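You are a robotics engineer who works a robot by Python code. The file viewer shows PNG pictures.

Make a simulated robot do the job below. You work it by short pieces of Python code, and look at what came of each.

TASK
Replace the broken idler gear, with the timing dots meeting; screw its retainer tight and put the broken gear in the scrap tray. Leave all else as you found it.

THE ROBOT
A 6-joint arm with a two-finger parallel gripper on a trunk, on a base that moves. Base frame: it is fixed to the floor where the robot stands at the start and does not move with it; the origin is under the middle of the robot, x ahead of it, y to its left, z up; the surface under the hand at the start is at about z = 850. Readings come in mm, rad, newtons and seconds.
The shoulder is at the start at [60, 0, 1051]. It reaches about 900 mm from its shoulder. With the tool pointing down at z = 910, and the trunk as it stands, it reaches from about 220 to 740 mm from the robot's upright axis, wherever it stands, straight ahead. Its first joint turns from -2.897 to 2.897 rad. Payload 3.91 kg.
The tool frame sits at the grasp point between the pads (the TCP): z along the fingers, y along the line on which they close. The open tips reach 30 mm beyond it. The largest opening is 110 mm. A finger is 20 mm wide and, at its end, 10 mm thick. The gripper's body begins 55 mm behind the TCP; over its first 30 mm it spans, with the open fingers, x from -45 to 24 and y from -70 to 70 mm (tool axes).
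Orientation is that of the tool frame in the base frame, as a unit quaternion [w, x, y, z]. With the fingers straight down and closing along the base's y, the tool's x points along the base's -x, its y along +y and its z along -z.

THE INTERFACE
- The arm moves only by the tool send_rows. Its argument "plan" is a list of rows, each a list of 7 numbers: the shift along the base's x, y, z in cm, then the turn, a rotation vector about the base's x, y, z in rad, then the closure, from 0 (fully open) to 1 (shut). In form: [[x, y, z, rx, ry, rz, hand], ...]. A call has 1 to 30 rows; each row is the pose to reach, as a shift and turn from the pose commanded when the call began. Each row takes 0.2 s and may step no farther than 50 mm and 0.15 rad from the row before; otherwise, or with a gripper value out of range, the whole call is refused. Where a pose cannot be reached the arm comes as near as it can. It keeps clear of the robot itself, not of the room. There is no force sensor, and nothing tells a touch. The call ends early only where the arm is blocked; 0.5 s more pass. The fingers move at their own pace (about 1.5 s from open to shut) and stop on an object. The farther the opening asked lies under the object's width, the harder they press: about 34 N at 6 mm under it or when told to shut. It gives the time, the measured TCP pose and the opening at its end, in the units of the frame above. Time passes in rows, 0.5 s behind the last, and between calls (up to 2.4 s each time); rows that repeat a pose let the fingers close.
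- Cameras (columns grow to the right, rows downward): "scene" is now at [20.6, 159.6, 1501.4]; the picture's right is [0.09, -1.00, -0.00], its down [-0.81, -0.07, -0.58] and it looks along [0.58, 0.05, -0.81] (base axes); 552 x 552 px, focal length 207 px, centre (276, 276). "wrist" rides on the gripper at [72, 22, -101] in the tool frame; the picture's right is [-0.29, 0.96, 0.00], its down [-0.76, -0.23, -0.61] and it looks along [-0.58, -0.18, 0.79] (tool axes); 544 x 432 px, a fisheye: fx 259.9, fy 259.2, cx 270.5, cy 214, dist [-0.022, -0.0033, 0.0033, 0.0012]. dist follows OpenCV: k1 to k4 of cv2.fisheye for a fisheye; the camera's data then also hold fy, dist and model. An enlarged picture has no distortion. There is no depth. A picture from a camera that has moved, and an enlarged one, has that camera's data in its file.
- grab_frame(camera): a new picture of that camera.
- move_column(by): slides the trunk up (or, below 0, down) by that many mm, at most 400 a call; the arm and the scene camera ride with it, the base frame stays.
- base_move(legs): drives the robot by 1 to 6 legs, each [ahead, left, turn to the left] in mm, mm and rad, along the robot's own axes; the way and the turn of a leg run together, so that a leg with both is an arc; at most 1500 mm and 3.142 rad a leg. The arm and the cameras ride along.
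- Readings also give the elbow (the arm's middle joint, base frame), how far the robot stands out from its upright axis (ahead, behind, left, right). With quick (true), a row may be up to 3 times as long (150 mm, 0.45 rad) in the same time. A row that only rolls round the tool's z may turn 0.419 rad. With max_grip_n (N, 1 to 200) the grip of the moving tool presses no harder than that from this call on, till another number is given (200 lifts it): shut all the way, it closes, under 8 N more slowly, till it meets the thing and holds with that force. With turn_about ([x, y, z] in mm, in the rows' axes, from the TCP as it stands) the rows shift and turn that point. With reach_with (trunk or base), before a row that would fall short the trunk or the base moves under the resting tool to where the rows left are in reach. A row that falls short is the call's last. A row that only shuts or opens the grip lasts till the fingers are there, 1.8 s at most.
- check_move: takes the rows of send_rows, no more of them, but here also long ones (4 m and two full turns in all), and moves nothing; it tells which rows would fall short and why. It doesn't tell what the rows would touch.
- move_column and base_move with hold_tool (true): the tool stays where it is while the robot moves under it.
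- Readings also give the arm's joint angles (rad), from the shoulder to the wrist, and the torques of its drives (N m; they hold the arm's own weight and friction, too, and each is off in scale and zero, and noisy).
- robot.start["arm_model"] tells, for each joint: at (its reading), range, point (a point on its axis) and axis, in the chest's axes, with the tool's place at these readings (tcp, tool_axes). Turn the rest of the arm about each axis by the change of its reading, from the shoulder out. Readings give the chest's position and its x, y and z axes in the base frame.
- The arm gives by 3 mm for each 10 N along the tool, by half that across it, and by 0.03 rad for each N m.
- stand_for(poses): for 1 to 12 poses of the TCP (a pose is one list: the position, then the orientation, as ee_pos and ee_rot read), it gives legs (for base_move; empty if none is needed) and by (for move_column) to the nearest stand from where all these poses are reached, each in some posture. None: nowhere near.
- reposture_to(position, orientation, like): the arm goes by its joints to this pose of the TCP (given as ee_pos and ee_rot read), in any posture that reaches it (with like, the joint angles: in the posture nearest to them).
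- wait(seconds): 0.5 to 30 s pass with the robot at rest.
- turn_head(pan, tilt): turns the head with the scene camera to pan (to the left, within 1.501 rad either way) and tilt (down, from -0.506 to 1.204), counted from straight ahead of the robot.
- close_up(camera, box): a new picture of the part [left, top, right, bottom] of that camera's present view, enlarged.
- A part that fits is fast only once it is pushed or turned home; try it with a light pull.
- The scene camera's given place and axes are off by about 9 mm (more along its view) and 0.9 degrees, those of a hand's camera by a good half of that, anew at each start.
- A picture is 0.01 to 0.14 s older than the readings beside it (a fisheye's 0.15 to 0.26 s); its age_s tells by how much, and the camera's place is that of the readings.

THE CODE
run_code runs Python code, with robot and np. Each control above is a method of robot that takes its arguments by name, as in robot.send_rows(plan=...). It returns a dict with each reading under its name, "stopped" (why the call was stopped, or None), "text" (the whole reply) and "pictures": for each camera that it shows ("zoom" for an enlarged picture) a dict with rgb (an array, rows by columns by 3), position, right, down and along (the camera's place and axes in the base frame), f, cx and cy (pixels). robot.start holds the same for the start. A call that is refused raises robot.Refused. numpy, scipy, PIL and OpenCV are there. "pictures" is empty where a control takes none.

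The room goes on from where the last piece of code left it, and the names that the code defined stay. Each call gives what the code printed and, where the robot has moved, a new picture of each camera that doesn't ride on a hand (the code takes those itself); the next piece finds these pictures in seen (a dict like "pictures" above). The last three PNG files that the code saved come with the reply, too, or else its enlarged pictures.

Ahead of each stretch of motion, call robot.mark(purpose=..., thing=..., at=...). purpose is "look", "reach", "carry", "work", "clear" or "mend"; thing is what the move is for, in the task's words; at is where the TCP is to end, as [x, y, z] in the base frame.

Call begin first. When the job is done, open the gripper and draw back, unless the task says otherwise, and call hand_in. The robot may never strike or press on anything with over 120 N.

Request:
begin()

```text
The code runs in /workdir/runs/start0.
t: 0.0
ee_pos: [374.7, -257.3, 1039.3]
ee_rot: [0.0, 0.0, 1.0, 0.0]
grip_width: 110.1
joint angles: [0.688, 0.38, 0.0, 1.58, 0.0, 1.182, -0.686]
joint torques: [-1.63, -16.16, -0.37, -7.28, 0.0, 0.09, 0.0]
elbow: [141.4, -69.7, 1401.3]
trunk travel left (down, up): [-491.0, 99.0]
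robot x, y, heading: [-1.1, 2.9, 0.002]
stands out: [429.0, 296.0, 296.0, 328.0]
chest position: [0.5, -0.2, 1050.1]
chest axes: [[1.0, 0.0, -0.0004], [0.0, 1.0, 0.0001], [0.0004, -0.0001, 1.0]]
head pan, tilt: [0.086, 0.948]
at 0 s; pictures: scene
```

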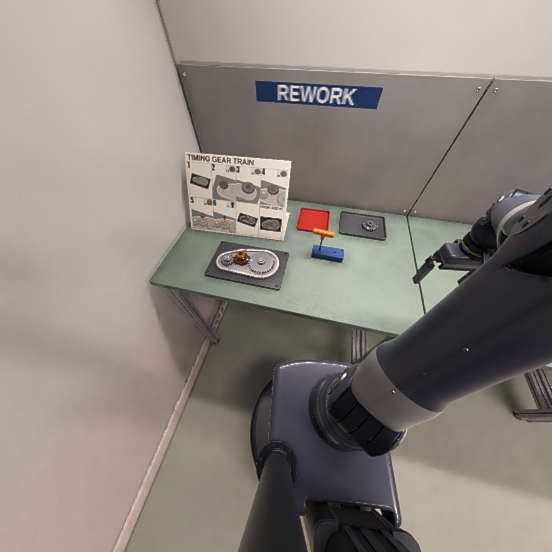

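```python
from PIL import Image
import cv2
print(robot.start.keys())
print(robot.start['arm_model'])
def sv(p,name):
    Image.fromarray(np.asarray(p['rgb']).astype(np.uint8)).save(name)
def cu(cam,box,name):
    r=robot.close_up(camera=cam,box=box)
    p=r['pictures']['zoom']; sv(p,name); return p
z1=cu('scene',[180,145,300,245],'z1.png')
z2=cu('scene',[200,220,295,300],'z2.png')
z3=cu('scene',[290,190,395,275],'z3.png')
print({k:v for k,v in z1.items() if k!='rgb'}, z1['rgb'].shape)
print({k:v for k,v in robot.start['pictures']['scene'].items() if k!='rgb'})
```

```text
dict_keys(['stopped', 'text', 't', 'ee_pos', 'ee_rot', 'grip_width', 'joint angles', 'joint torques', 'elbow', 'trunk travel left (down, up)', 'robot x, y, heading', 'stands out', 'chest position', 'chest axes', 'head pan, tilt', 'pictures', 'arm_model'])
{'at': [0.68679, 0.37996, 0.0, 1.57987, -0.00017, 1.18176, -0.68679], 'range': [[-2.86234, 2.86234], [-1.46608, 2.05949], [0.0, 0.0], [0.03491, 2.6529], [-2.86234, 2.86234], [-2.00713, 2.00713], [-3.00197, 3.00197]], 'point': [[59.7, 0.1, -165.4], [59.6, 0.1, 0.2], [90.9, -25.6, 101.6], [142.3, -67.8, 349.4], [210.5, -123.7, 280.9], [374.0, -257.7, 194.3], [374.0, -257.7, 124.3]], 'axis': [[0.0004, -0.0001, -1.0], [0.6341, 0.7733, 0.0002], [0.0, 0.0, 0.0], [0.6341, 0.7733, 0.0002], [0.7156, -0.5867, -0.379], [0.634, 0.7733, 0.0001], [0.0003, -0.0002, -1.0]], 'slides': [False, False, False, False, False, False, False], 'tcp': [374.0, -257.8, -10.7], 'tool_axes': [[-1.0, 0.0001, -0.0003], [0.0001, 1.0, -0.0002], [0.0003, -0.0002, -1.0]]}
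{'position': array([  20.6,  159.6, 1501.4]), 'right': array([ 8.600e-02, -9.963e-01, -1.000e-04]), 'down': array([-0.8088, -0.0698, -0.5839]), 'along': array([ 0.5817,  0.0503, -0.8119]), 'f': 950.2, 'cx': 441.6, 'cy': 648.6, 'age_s': 0.022} (552, 552, 3)
{'position': array([  20.6,  159.6, 1501.4]), 'right': array([ 8.600e-02, -9.963e-01, -1.000e-04]), 'down': array([-0.8088, -0.0698, -0.5839]), 'along': array([ 0.5817,  0.0503, -0.8119]), 'f': 206.6, 'cx': 276.0, 'cy': 276.0, 'age_s': 0.022}
at 0 s; pictures: z1.png, z2.png, z3.png
```

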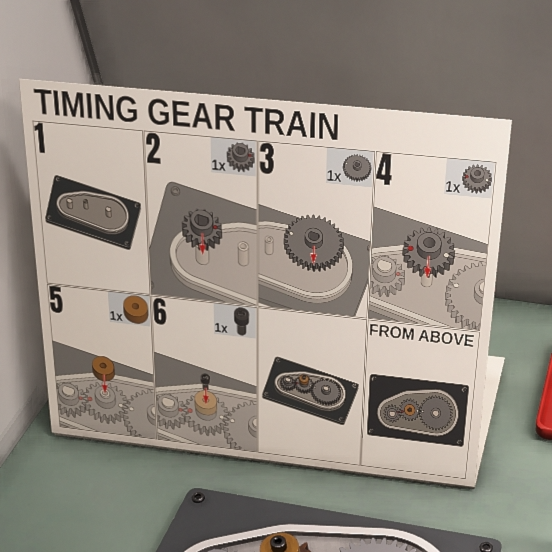

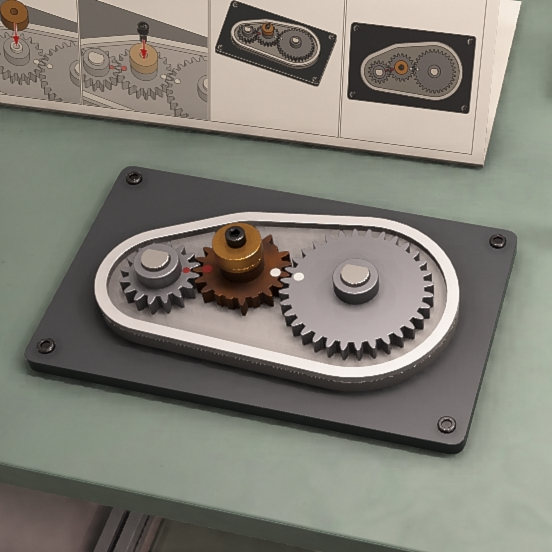

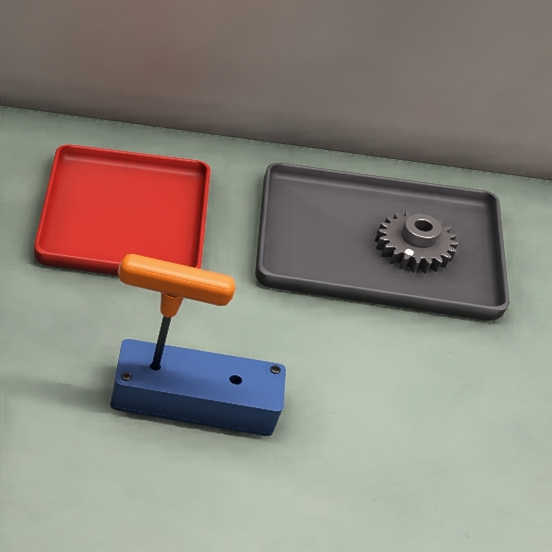

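```python
z4=cu('scene',[186,160,241,235],'z4.png')
z5=cu('scene',[235,160,295,240],'z5.png')
z6=cu('scene',[215,240,262,287],'z6.png')
for n in ['z4','z5','z6']:
    im=Image.open(n+'.png'); im.resize((im.width*2,im.height*2),Image.LANCZOS).save(n+'.png')
```

```text
at 0 s; pictures: z4.png, z5.png, z6.png
```

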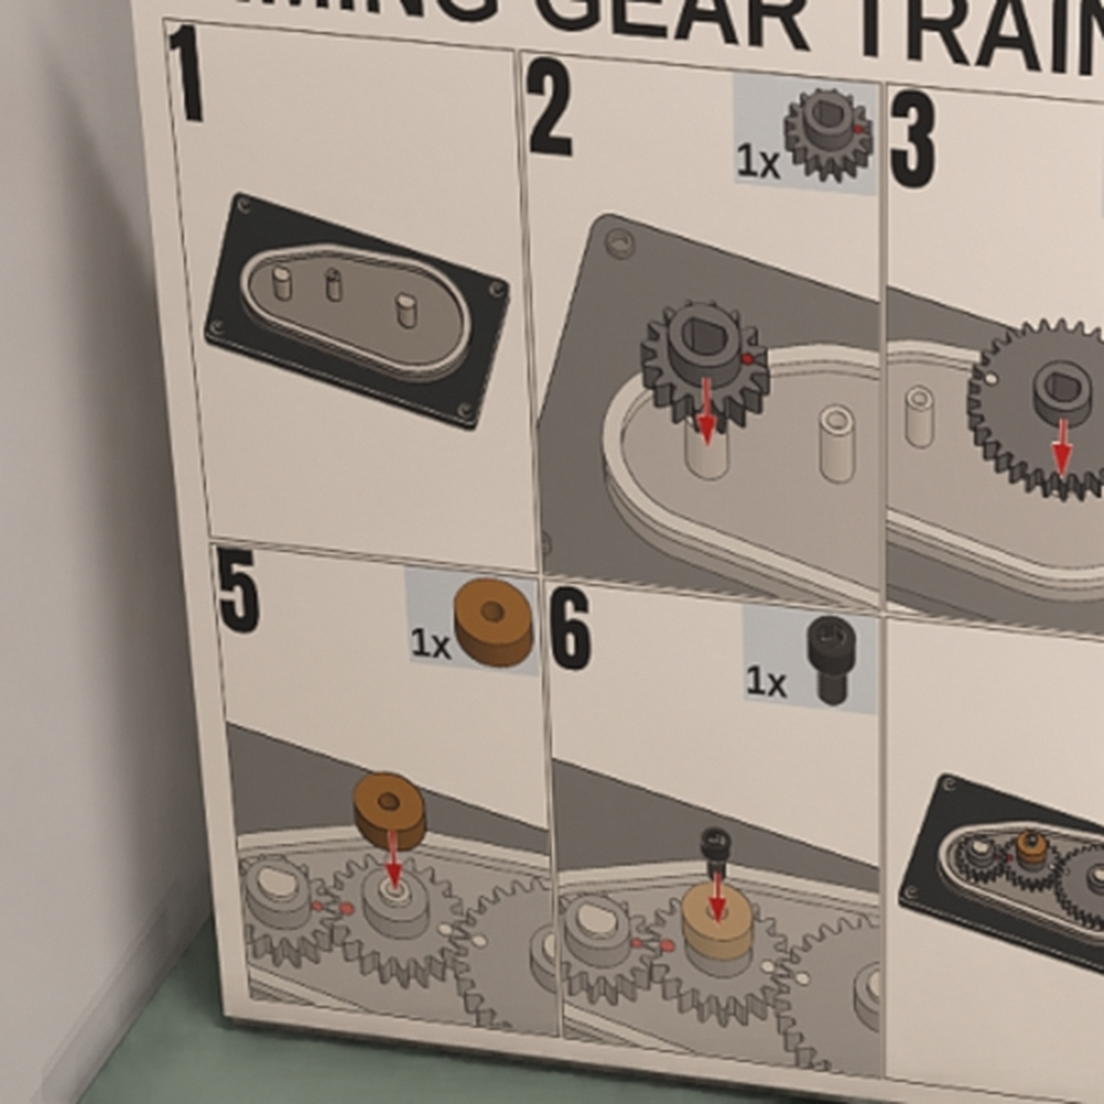

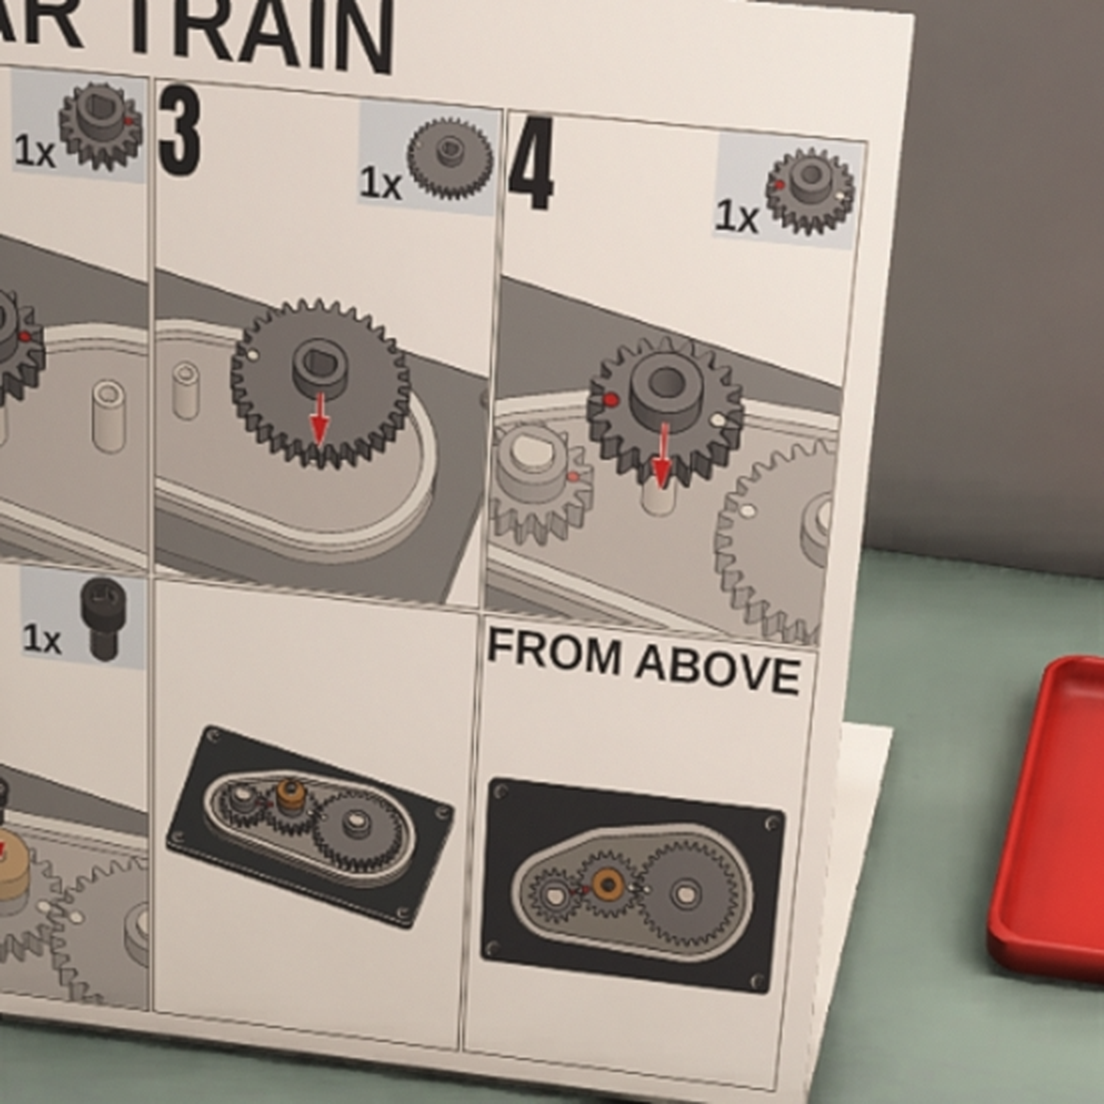

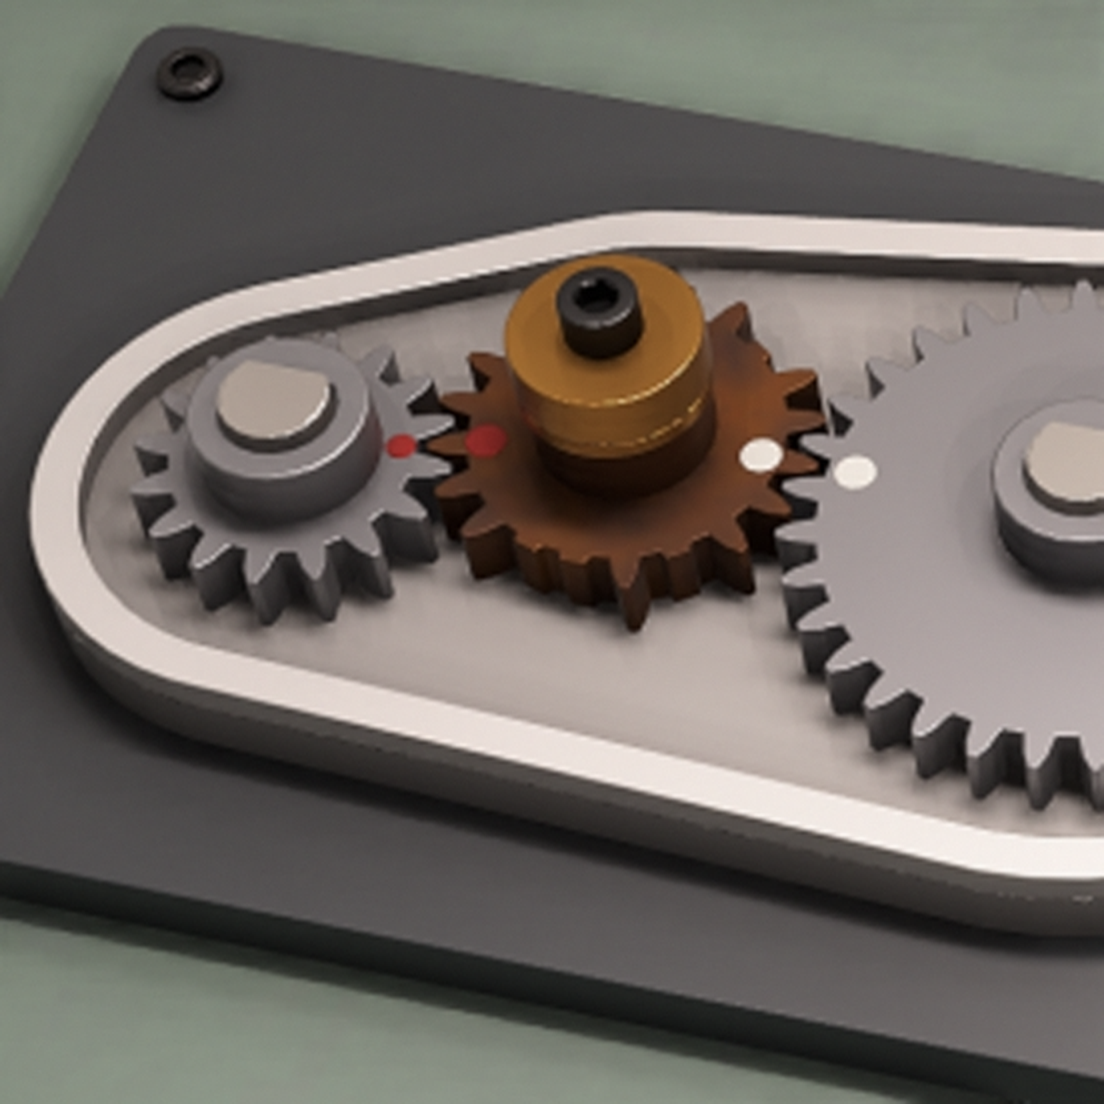

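```python
z7=cu('scene',[348,205,394,251],'z7.png')
z8=cu('scene',[304,220,350,266],'z8.png')
for n in ['z7','z8']:
    im=Image.open(n+'.png'); im.resize((im.width*2,im.height*2),Image.LANCZOS).save(n+'.png')
r=robot.grab_frame(camera='wrist'); w0=r['pictures']['wrist']; sv(w0,'w0.png')
print({k:v for k,v in w0.items() if k!='rgb'})
print(r['text'])
```

```text
{'position': array([ 302.2, -236.6, 1140.6]), 'right': array([ 0.2898,  0.9571, -0.001 ]), 'down': array([ 0.7601, -0.2296,  0.6079]), 'along': array([ 0.5816, -0.177 , -0.794 ]), 'f': 259.9, 'cx': 270.5, 'cy': 214.0, 'fy': 259.2, 'dist': array([-0.022 , -0.0033,  0.0033,  0.0012]), 'model': 'fisheye', 'age_s': 0.209}
taken
at 0 s; pictures: z7.png, z8.png, w0.png
```

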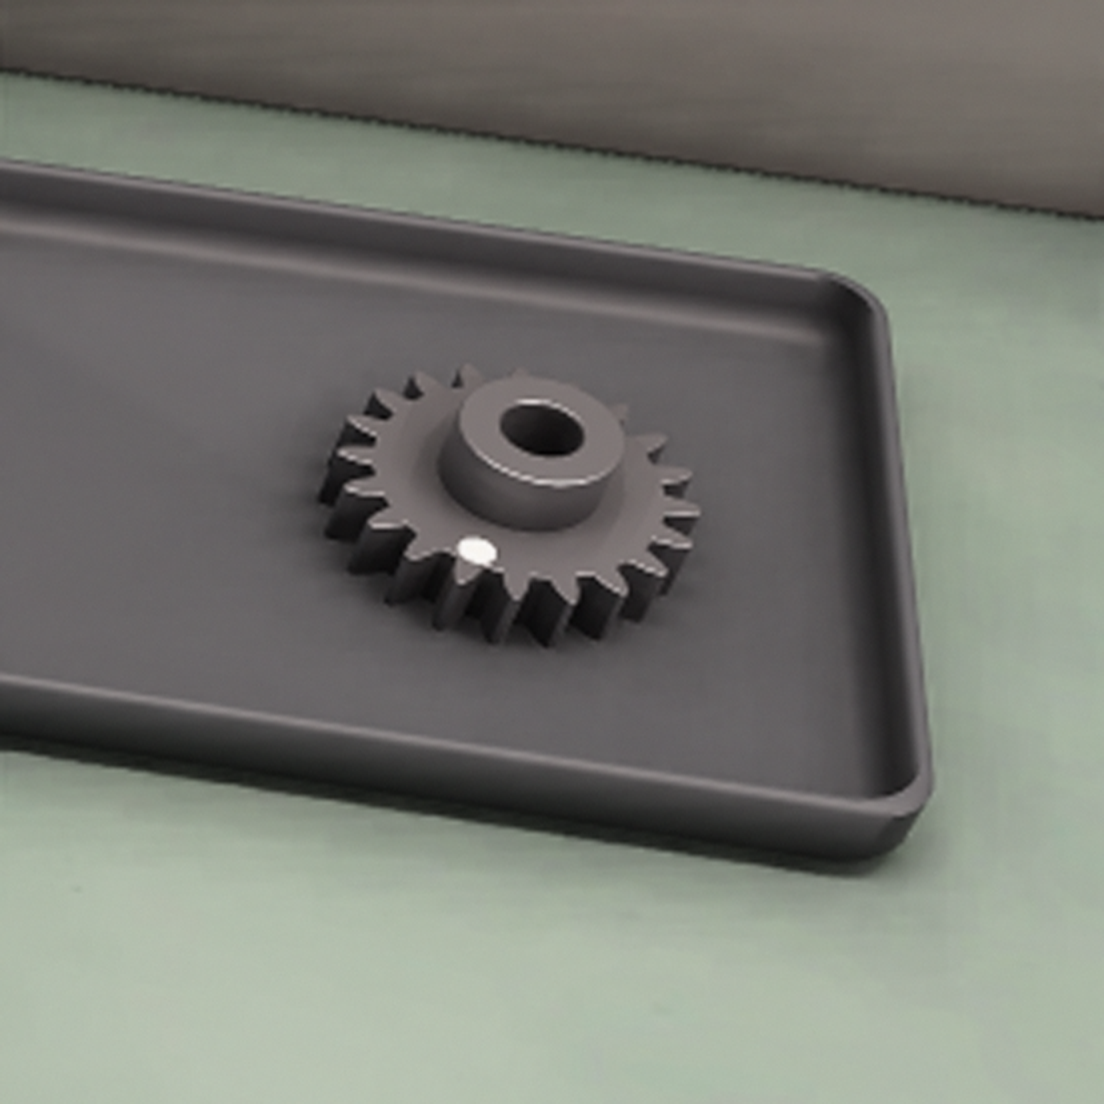

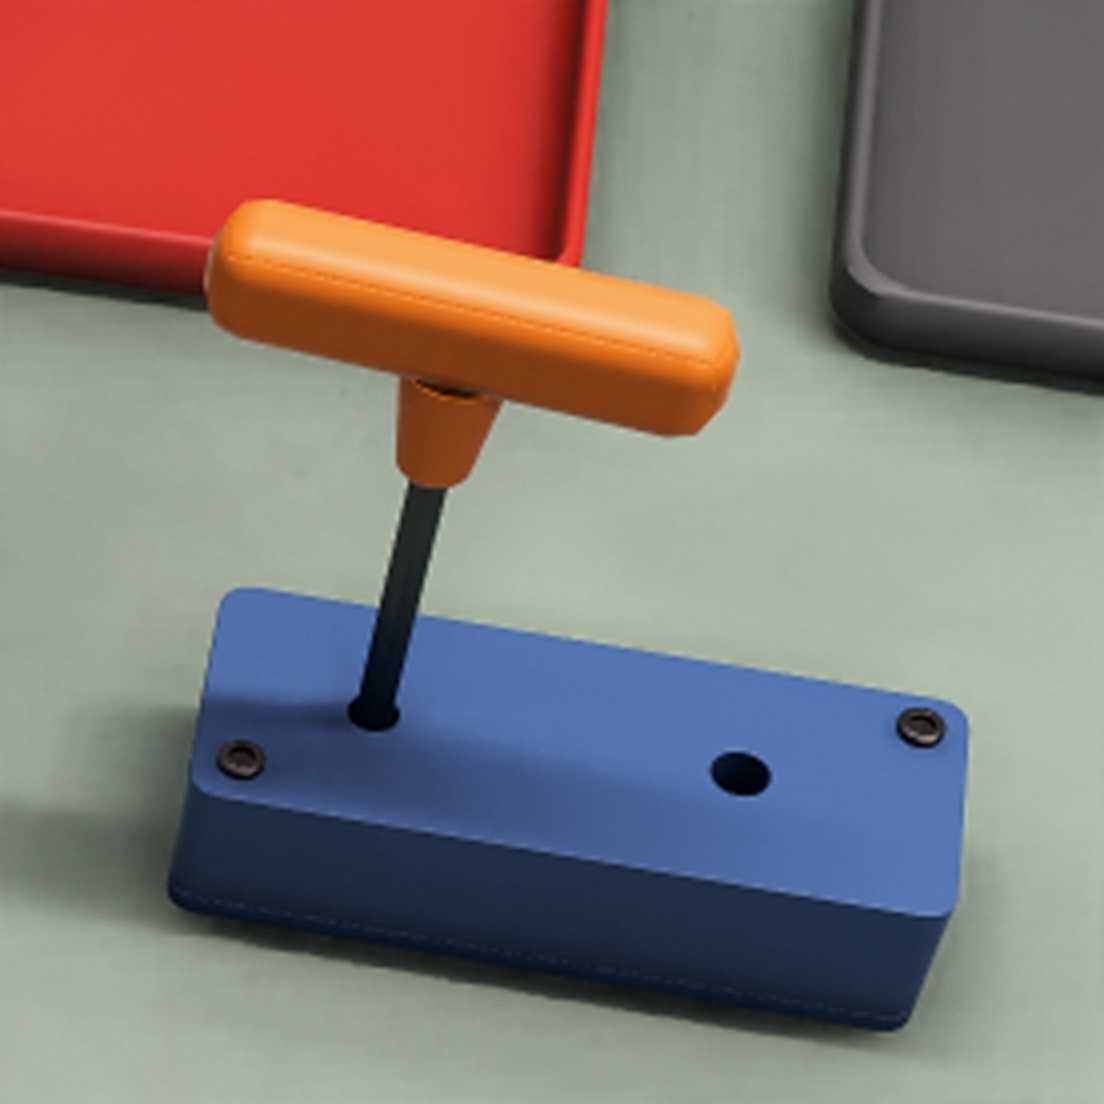

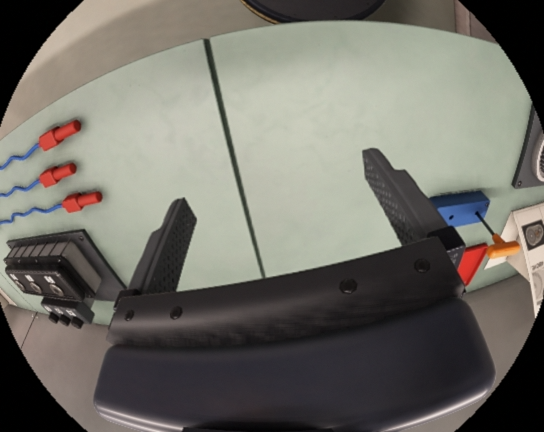

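```python
from scipy.spatial.transform import Rotation as Rot
def ray(p,u,v):
    if p.get('model')=='fisheye':
        K=np.array([[p['f'],0,p['cx']],[0,p['fy'],p['cy']],[0,0,1.]])
        xy=cv2.fisheye.undistortPoints(np.array([[[u,v]]],float),K,np.array(p['dist'],float))[0,0]
    else:
        xy=[(u-p['cx'])/p['f'],(v-p['cy'])/p.get('fy',p['f'])]
    d=xy[0]*np.array(p['right'])+xy[1]*np.array(p['down'])+np.array(p['along'])
    return np.array(p['position'],float),d/np.linalg.norm(d)
def onz(p,u,v,z):
    o,d=ray(p,u,v); return o+d*(z-o[2])/d[2]
def tri(rays):
    A=np.zeros((3,3));b=np.zeros(3)
    for o,d in rays:
        M=np.eye(3)-np.outer(d,d);A+=M;b+=M@o
    x=np.linalg.solve(A,b)
    return x,[np.linalg.norm(np.cross(x-o,d)) for o,d in rays]
np.set_printoptions(precision=2,suppress=True,linewidth=160)
for n,(u,v) in dict(fl=(24,368),fr=(462,452),br=(518,236),bl=(122,168)).items(): print(n,onz(z2,u,v,853))
print('block bottom',onz(z8,170/2,905/2,850),onz(z8,905/2,1030/2,850))
for z in (875,880,885): print('block top',z,onz(z8,190/2,790/2,z),onz(z8,950/2,915/2,z),onz(z8,373/2,713/2,z),onz(z8,741/2,773/2,z))
print('gear new',onz(z7,510/2,530/2,853),onz(z7,542/2,430/2,875))
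print('red tray',onz(z3,122,210,852))
print('screw',onz(z6,597/2,295/2,905))
wz=cu('wrist',[420,180,540,300],'wz.png')
print({k:v for k,v in wz.items() if k!='rgb'},wz['rgb'].shape)
```

```text
fl [462.08 476.87 853.  ]
fr [421.71 181.31 853.  ]
br [607.91 154.93 853.  ]
bl [650.99 456.79 853.  ]
block bottom [592.93  63.   850.  ] [575.62 -60.81 850.  ]
block top 875 [596.98  63.01 875.  ] [579.89 -62.23 875.  ] [617.43  31.51 875.  ] [608.89 -30.2  875.  ]
block top 880 [592.38  63.78 880.  ] [575.43 -60.46 880.  ] [612.66  32.53 880.  ] [604.2  -28.68 880.  ]
block top 885 [587.78  64.55 885.  ] [570.96 -58.69 885.  ] [607.9   33.55 885.  ] [599.5  -27.17 885.  ]
gear new [ 802.2  -208.98  853.  ] [ 805.09 -207.57  875.  ]
red tray [832.22  50.07 852.  ]
screw [547.45 343.44 905.  ]
{'position': array([ 302.2, -236.6, 1140.6]), 'right': array([ 0.29,  0.96, -0.  ]), 'down': array([ 0.76, -0.23,  0.61]), 'along': array([ 0.58, -0.18, -0.79]), 'f': 423.8, 'cx': -278.7, 'cy': 188.7, 'age_s': 0.209} (544, 544, 3)
at 0 s; pictures: wz.png
```

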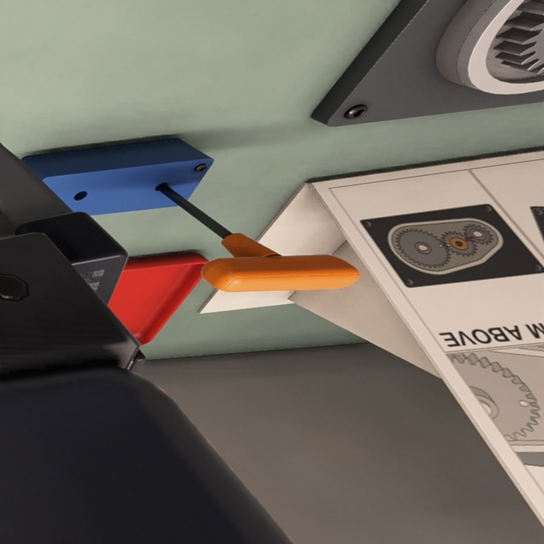

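```python
print(tri([ray(wz,162,187),ray(z8,373/2,713/2)]))
print(tri([ray(wz,81,195),ray(z8,741/2,773/2)]))
print(tri([ray(wz,200,168),ray(z8,240/2,759/2)]))
print(tri([ray(wz,355,110),ray(z2,497,241)]))
print('collar bottom',tri([ray(wz,227,241),ray(z8,432/2,470/2)]))
print('handle L end',tri([ray(wz,355,273),ray(z8,222/2,268/2)]))
print('handle R end',tri([ray(wz,208,275),ray(z8,720/2,365/2)]))
im=Image.open('wz.png').crop((0,100,400,330)); im.resize((1200,690),Image.LANCZOS).save('wz2.png')
```

```text
(array([600.13,  34.69, 881.46]), [np.float64(8.102541679949123), np.float64(8.102541679948908)])
(array([589.76, -25.29, 882.9 ]), [np.float64(8.563068445660086), np.float64(8.563068445659969)])
(array([588.16,  56.94, 881.08]), [np.float64(8.043423815704376), np.float64(8.043423815704262)])
(array([582.68, 169.84, 861.42]), [np.float64(8.612969442517691), np.float64(8.612969442517663)])
collar bottom (array([603.75,  34.8 , 936.06]), [np.float64(6.76908647019676), np.float64(6.7690864701967755)])
handle L end (array([607.31,  73.59, 971.95]), [np.float64(7.040703293477117), np.float64(7.040703293476825)])
handle R end (array([595.92,  -2.34, 966.25]), [np.float64(8.784431129981513), np.float64(8.78443112998136)])
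at 0 s; pictures: wz2.png
```

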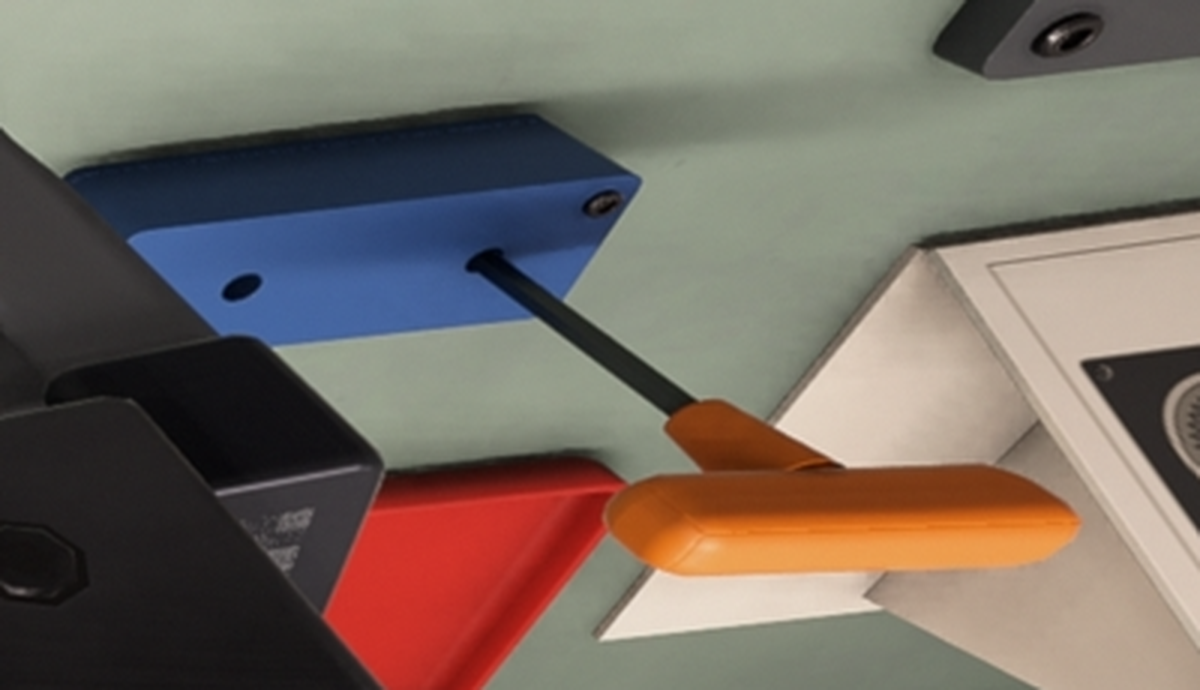

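```python
s0=robot.start['pictures']['scene']
for uv in [(150,281),(250,302),(400,335),(190,228),(410,215),(425,312)]: print(uv,onz(s0,*uv,850))
for uv in [(213,342),(222,300),(358,360),(358,330),(130,520),(252,420),(520,415)]: print('floor',uv,onz(s0,*uv,0))
za=cu('scene',[140,260,440,480],'za.png')
im=Image.open('za.png'); im.resize((im.width*2,im.height*2),Image.LANCZOS).save('za.png')
def quat(yaw):
    R=Rot.from_euler('z',yaw)*Rot.from_quat([0,1,0,0])
    q=R.as_quat(); return [q[3],q[0],q[1],q[2]]
poses=[[540,345,1020]+quat(0),[540,345,900]+quat(0),[600,35,1060]+quat(0),[795,-205,890]+quat(0),[795,-205,950]+quat(0),[820,50,890]+quat(0)]
print(robot.stand_for(poses=poses))
```

```text
(150, 281) [422.56 677.13 850.  ]
(250, 302) [365.73 282.39 850.  ]
(400, 335) [ 288.39 -218.18  850.  ]
(190, 228) [727.5  623.19 850.  ]
(410, 215) [ 913.1  -426.33  850.  ]
(425, 312) [ 379.05 -325.46  850.  ]
floor (213, 342) [467.38 658.58   0.  ]
floor (222, 300) [814.68 676.05   0.  ]
floor (358, 360) [ 431.22 -374.82   -0.  ]
floor (358, 330) [ 650.13 -406.02    0.  ]
floor (130, 520) [-413.68  831.52    0.  ]
floor (252, 420) [ 30.43 304.2    0.  ]
floor (520, 415) [  193.95 -1302.49     0.  ]
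{'stopped': None, 'text': 'legs: [[300.0, 75.0, 0.0]]\nby: -200.0', 'legs': [[300.0, 75.0, 0.0]], 'by': -200.0, 'pictures': {}}
at 0 s; pictures: scene, za.png
```

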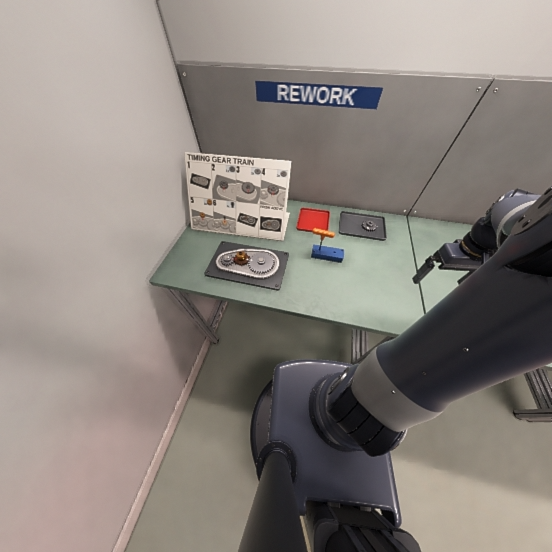

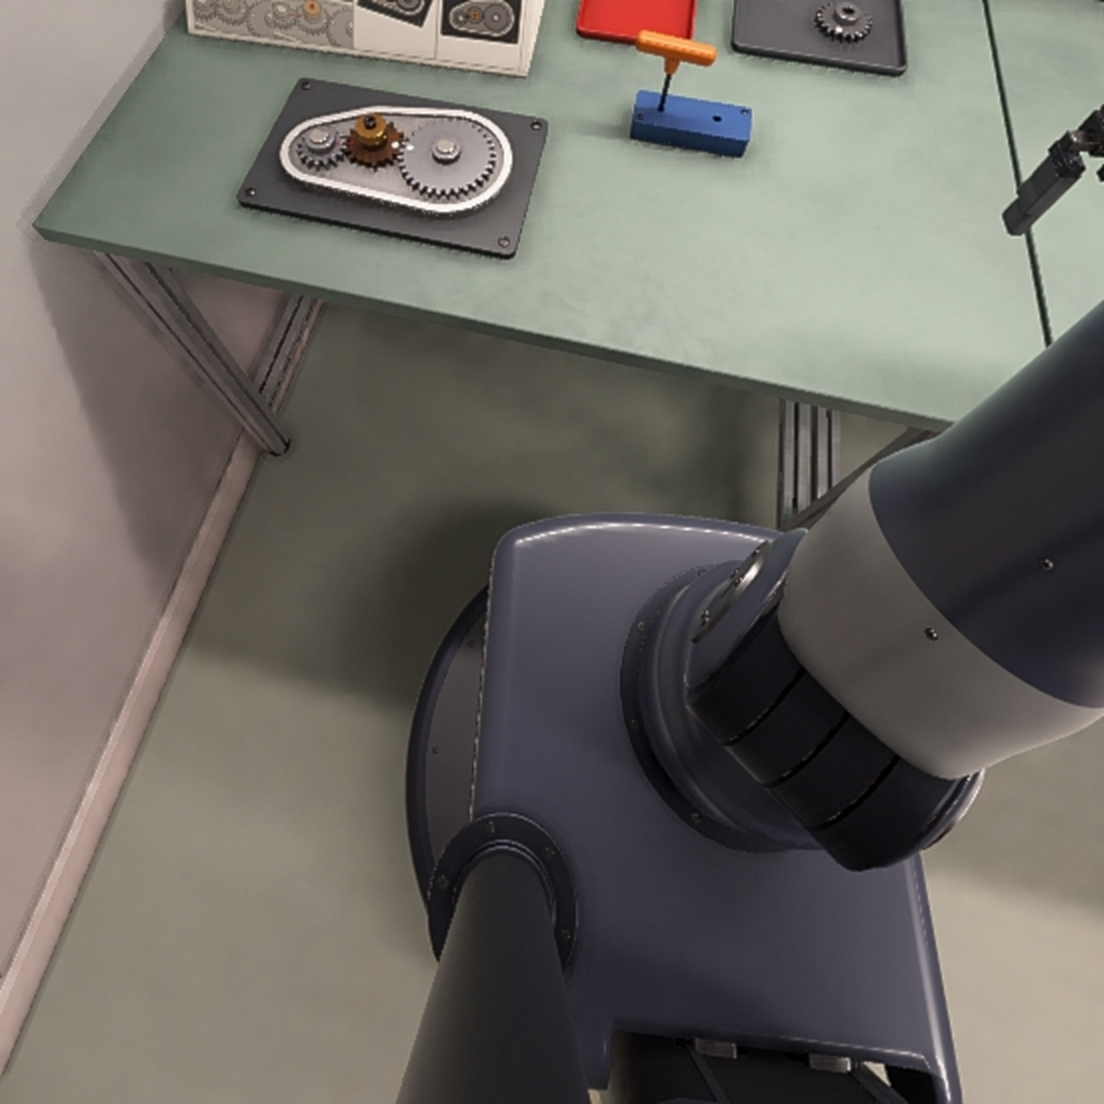

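```python
for uv in [(350,21),(207,38),(495,42),(100,88)]: print(uv,onz(w0,*uv,850))
for uv in [(36,226),(500,325),(940,420)]: print(uv,onz(za,uv[0]/2,uv[1]/2,850))
for uv in [(510,532),(620,514),(770,530)]: print('platform',uv,onz(za,uv[0]/2,uv[1]/2,885),onz(za,uv[0]/2,uv[1]/2,850))
def chk(p,yaw=0):
    s=robot.start['ee_pos']
    d=(np.array(p)-np.array(s))/10
    return robot.check_move(plan=[[*d,0,0,yaw,0]])['text']
for p in [(700,0,890),(720,0,890),(735,0,890),(720,0,950),(720,0,1060),(680,0,1080)]: print(p,chk(p))
```

```text
(350, 21) [ 291.71 -145.5   850.  ]
(207, 38) [ 269.51 -297.51  850.  ]
(495, 42) [321.98  73.86 850.  ]
(100, 88) [ 261.44 -448.71  850.  ]
(36, 226) [420.55 677.05 850.  ]
(500, 325) [348.75 188.37 850.  ]
(940, 420) [ 289.98 -204.34  850.  ]
platform (510, 532) [157.51 164.12 885.  ] [165.28 164.37 850.  ]
platform (620, 514) [177.89  80.4  885.  ] [186.82  75.9  850.  ]
platform (770, 530) [176.03 -33.77 885.  ] [184.85 -44.75 850.  ]
(700, 0, 890) every row is in reach
(720, 0, 890) every row is in reach
(735, 0, 890) every row is in reach
(720, 0, 950) every row is in reach
(720, 0, 1060) every row is in reach
(680, 0, 1080) every row is in reach
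at 0 s; pictures: scene
```

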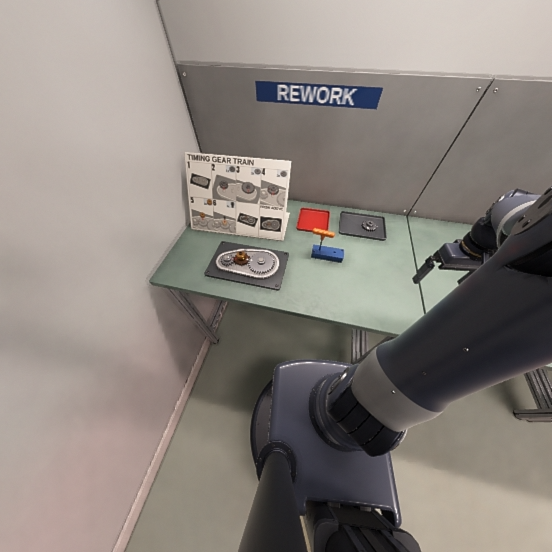

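```python
import pickle
VIEWS={}   # name -> dict(cam, pics, pos, quat)
def q2R(q): return Rot.from_quat([q[1],q[2],q[3],q[0]])
R0=Rot.from_quat([0,1,0,0])
def Ryaw(y): return Rot.from_euler('z',y)*R0
def zoom(cam,box): return robot.close_up(camera=cam,box=[float(b) for b in box])['pictures']['zoom']
S_a=[zoom('scene',[200,215,292,307]),zoom('scene',[300,195,392,287])]
robot.mark(purpose='reach',thing='hex key',at=[600,35,975])
r=robot.base_move(legs=[[93,-32,-0.148]])
print(r['text'])
last=r
```

```text
t: 1.4
ee_pos: [424.5, -348.6, 1039.3]
ee_rot: [0.0, 0.073, 0.997, 0.0]
grip_width: 110.1
joint angles: [0.686, 0.38, 0.0, 1.58, 0.0, 1.182, -0.686]
joint torques: [-1.27, -16.1, -0.48, -7.63, 0.05, 0.09, 0.02]
elbow: [219.8, -126.6, 1400.4]
trunk travel left (down, up): [-491.0, 99.0]
robot x, y, heading: [91.4, -42.0, -0.142]
stands out: [430.0, 296.0, 296.0, 328.0]
chest position: [90.7, -37.9, 1051.5]
chest axes: [[0.9894, -0.1453, -0.0005], [0.1453, 0.9894, 0.0001], [0.0005, -0.0002, 1.0]]
head pan, tilt: [0.086, 0.948]
at 1 s; pictures: scene, 022_zoom.png, 023_zoom.png
```

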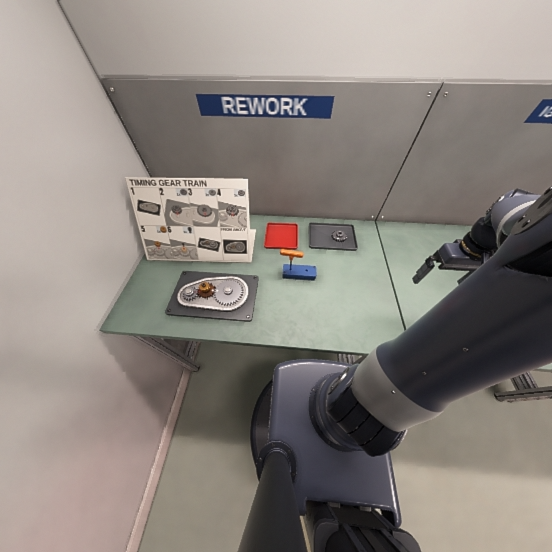

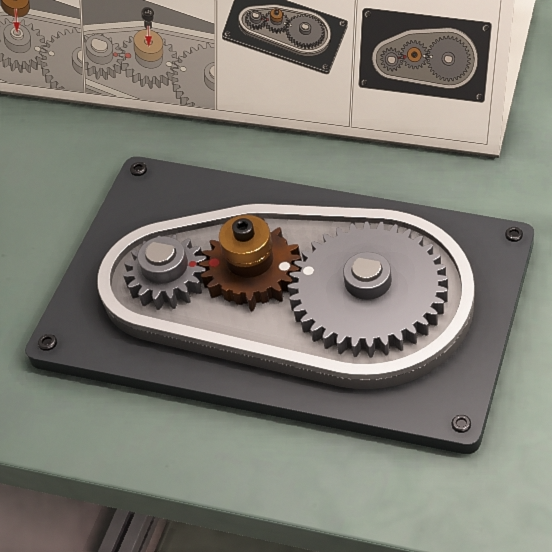

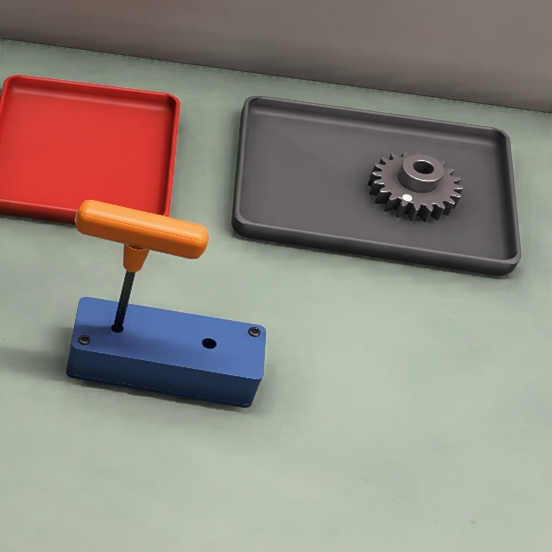

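```python
print(r['ee_rot'],r['ee_pos'])
S_b=[zoom('scene',[165,250,257,342]),zoom('scene',[250,210,342,302]),zoom('scene',[295,195,387,287])]
for i,p in enumerate(S_b):
    Image.fromarray(p['rgb']).resize((1104,1104),Image.LANCZOS).save(f'sb{i}.png')
    print({k:v for k,v in p.items() if k!='rgb'})
g=robot.grab_frame(camera='wrist'); w1=g['pictures']['wrist']
print(g.keys())
np.set_printoptions(precision=4)
print({k:v for k,v in w1.items() if k!='rgb'})
print({k:v for k,v in w0.items() if k!='rgb'})
np.set_printoptions(precision=2)
```

```text
[0.0, 0.073, 0.997, 0.0] [424.5, -348.6, 1039.3]
{'position': array([ 133.9,  116.3, 1501.4]), 'right': array([-0.06, -1.  , -0.  ]), 'down': array([-0.81,  0.05, -0.58]), 'along': array([ 0.58, -0.03, -0.81]), 'f': 1239.4, 'cx': 666.0, 'cy': 156.0, 'age_s': 0.036}
{'position': array([ 133.9,  116.3, 1501.4]), 'right': array([-0.06, -1.  , -0.  ]), 'down': array([-0.81,  0.05, -0.58]), 'along': array([ 0.58, -0.03, -0.81]), 'f': 1239.4, 'cx': 156.0, 'cy': 396.0, 'age_s': 0.036}
{'position': array([ 133.9,  116.3, 1501.4]), 'right': array([-0.06, -1.  , -0.  ]), 'down': array([-0.81,  0.05, -0.58]), 'along': array([ 0.58, -0.03, -0.81]), 'f': 1239.4, 'cx': -114.0, 'cy': 486.0, 'age_s': 0.036}
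dict_keys(['stopped', 'text', 'taken', 'pictures'])
{'position': array([ 354. , -316.7, 1140.8]), 'right': array([0.4271, 0.9042, 0.0003]), 'down': array([ 0.7181, -0.3393,  0.6077]), 'along': array([ 0.5495, -0.2594, -0.7942]), 'f': 259.9, 'cx': 270.5, 'cy': 214.0, 'fy': 259.2, 'dist': array([-0.022 , -0.0033,  0.0033,  0.0012]), 'model': 'fisheye', 'age_s': 0.223}
{'position': array([ 302.2, -236.6, 1140.6]), 'right': array([ 0.2898,  0.9571, -0.001 ]), 'down': array([ 0.7601, -0.2296,  0.6079]), 'along': array([ 0.5816, -0.177 , -0.794 ]), 'f': 259.9, 'cx': 270.5, 'cy': 214.0, 'fy': 259.2, 'dist': array([-0.022 , -0.0033,  0.0033,  0.0012]), 'model': 'fisheye', 'age_s': 0.209}
at 1 s; pictures: sb0.png, sb1.png, sb2.png
```

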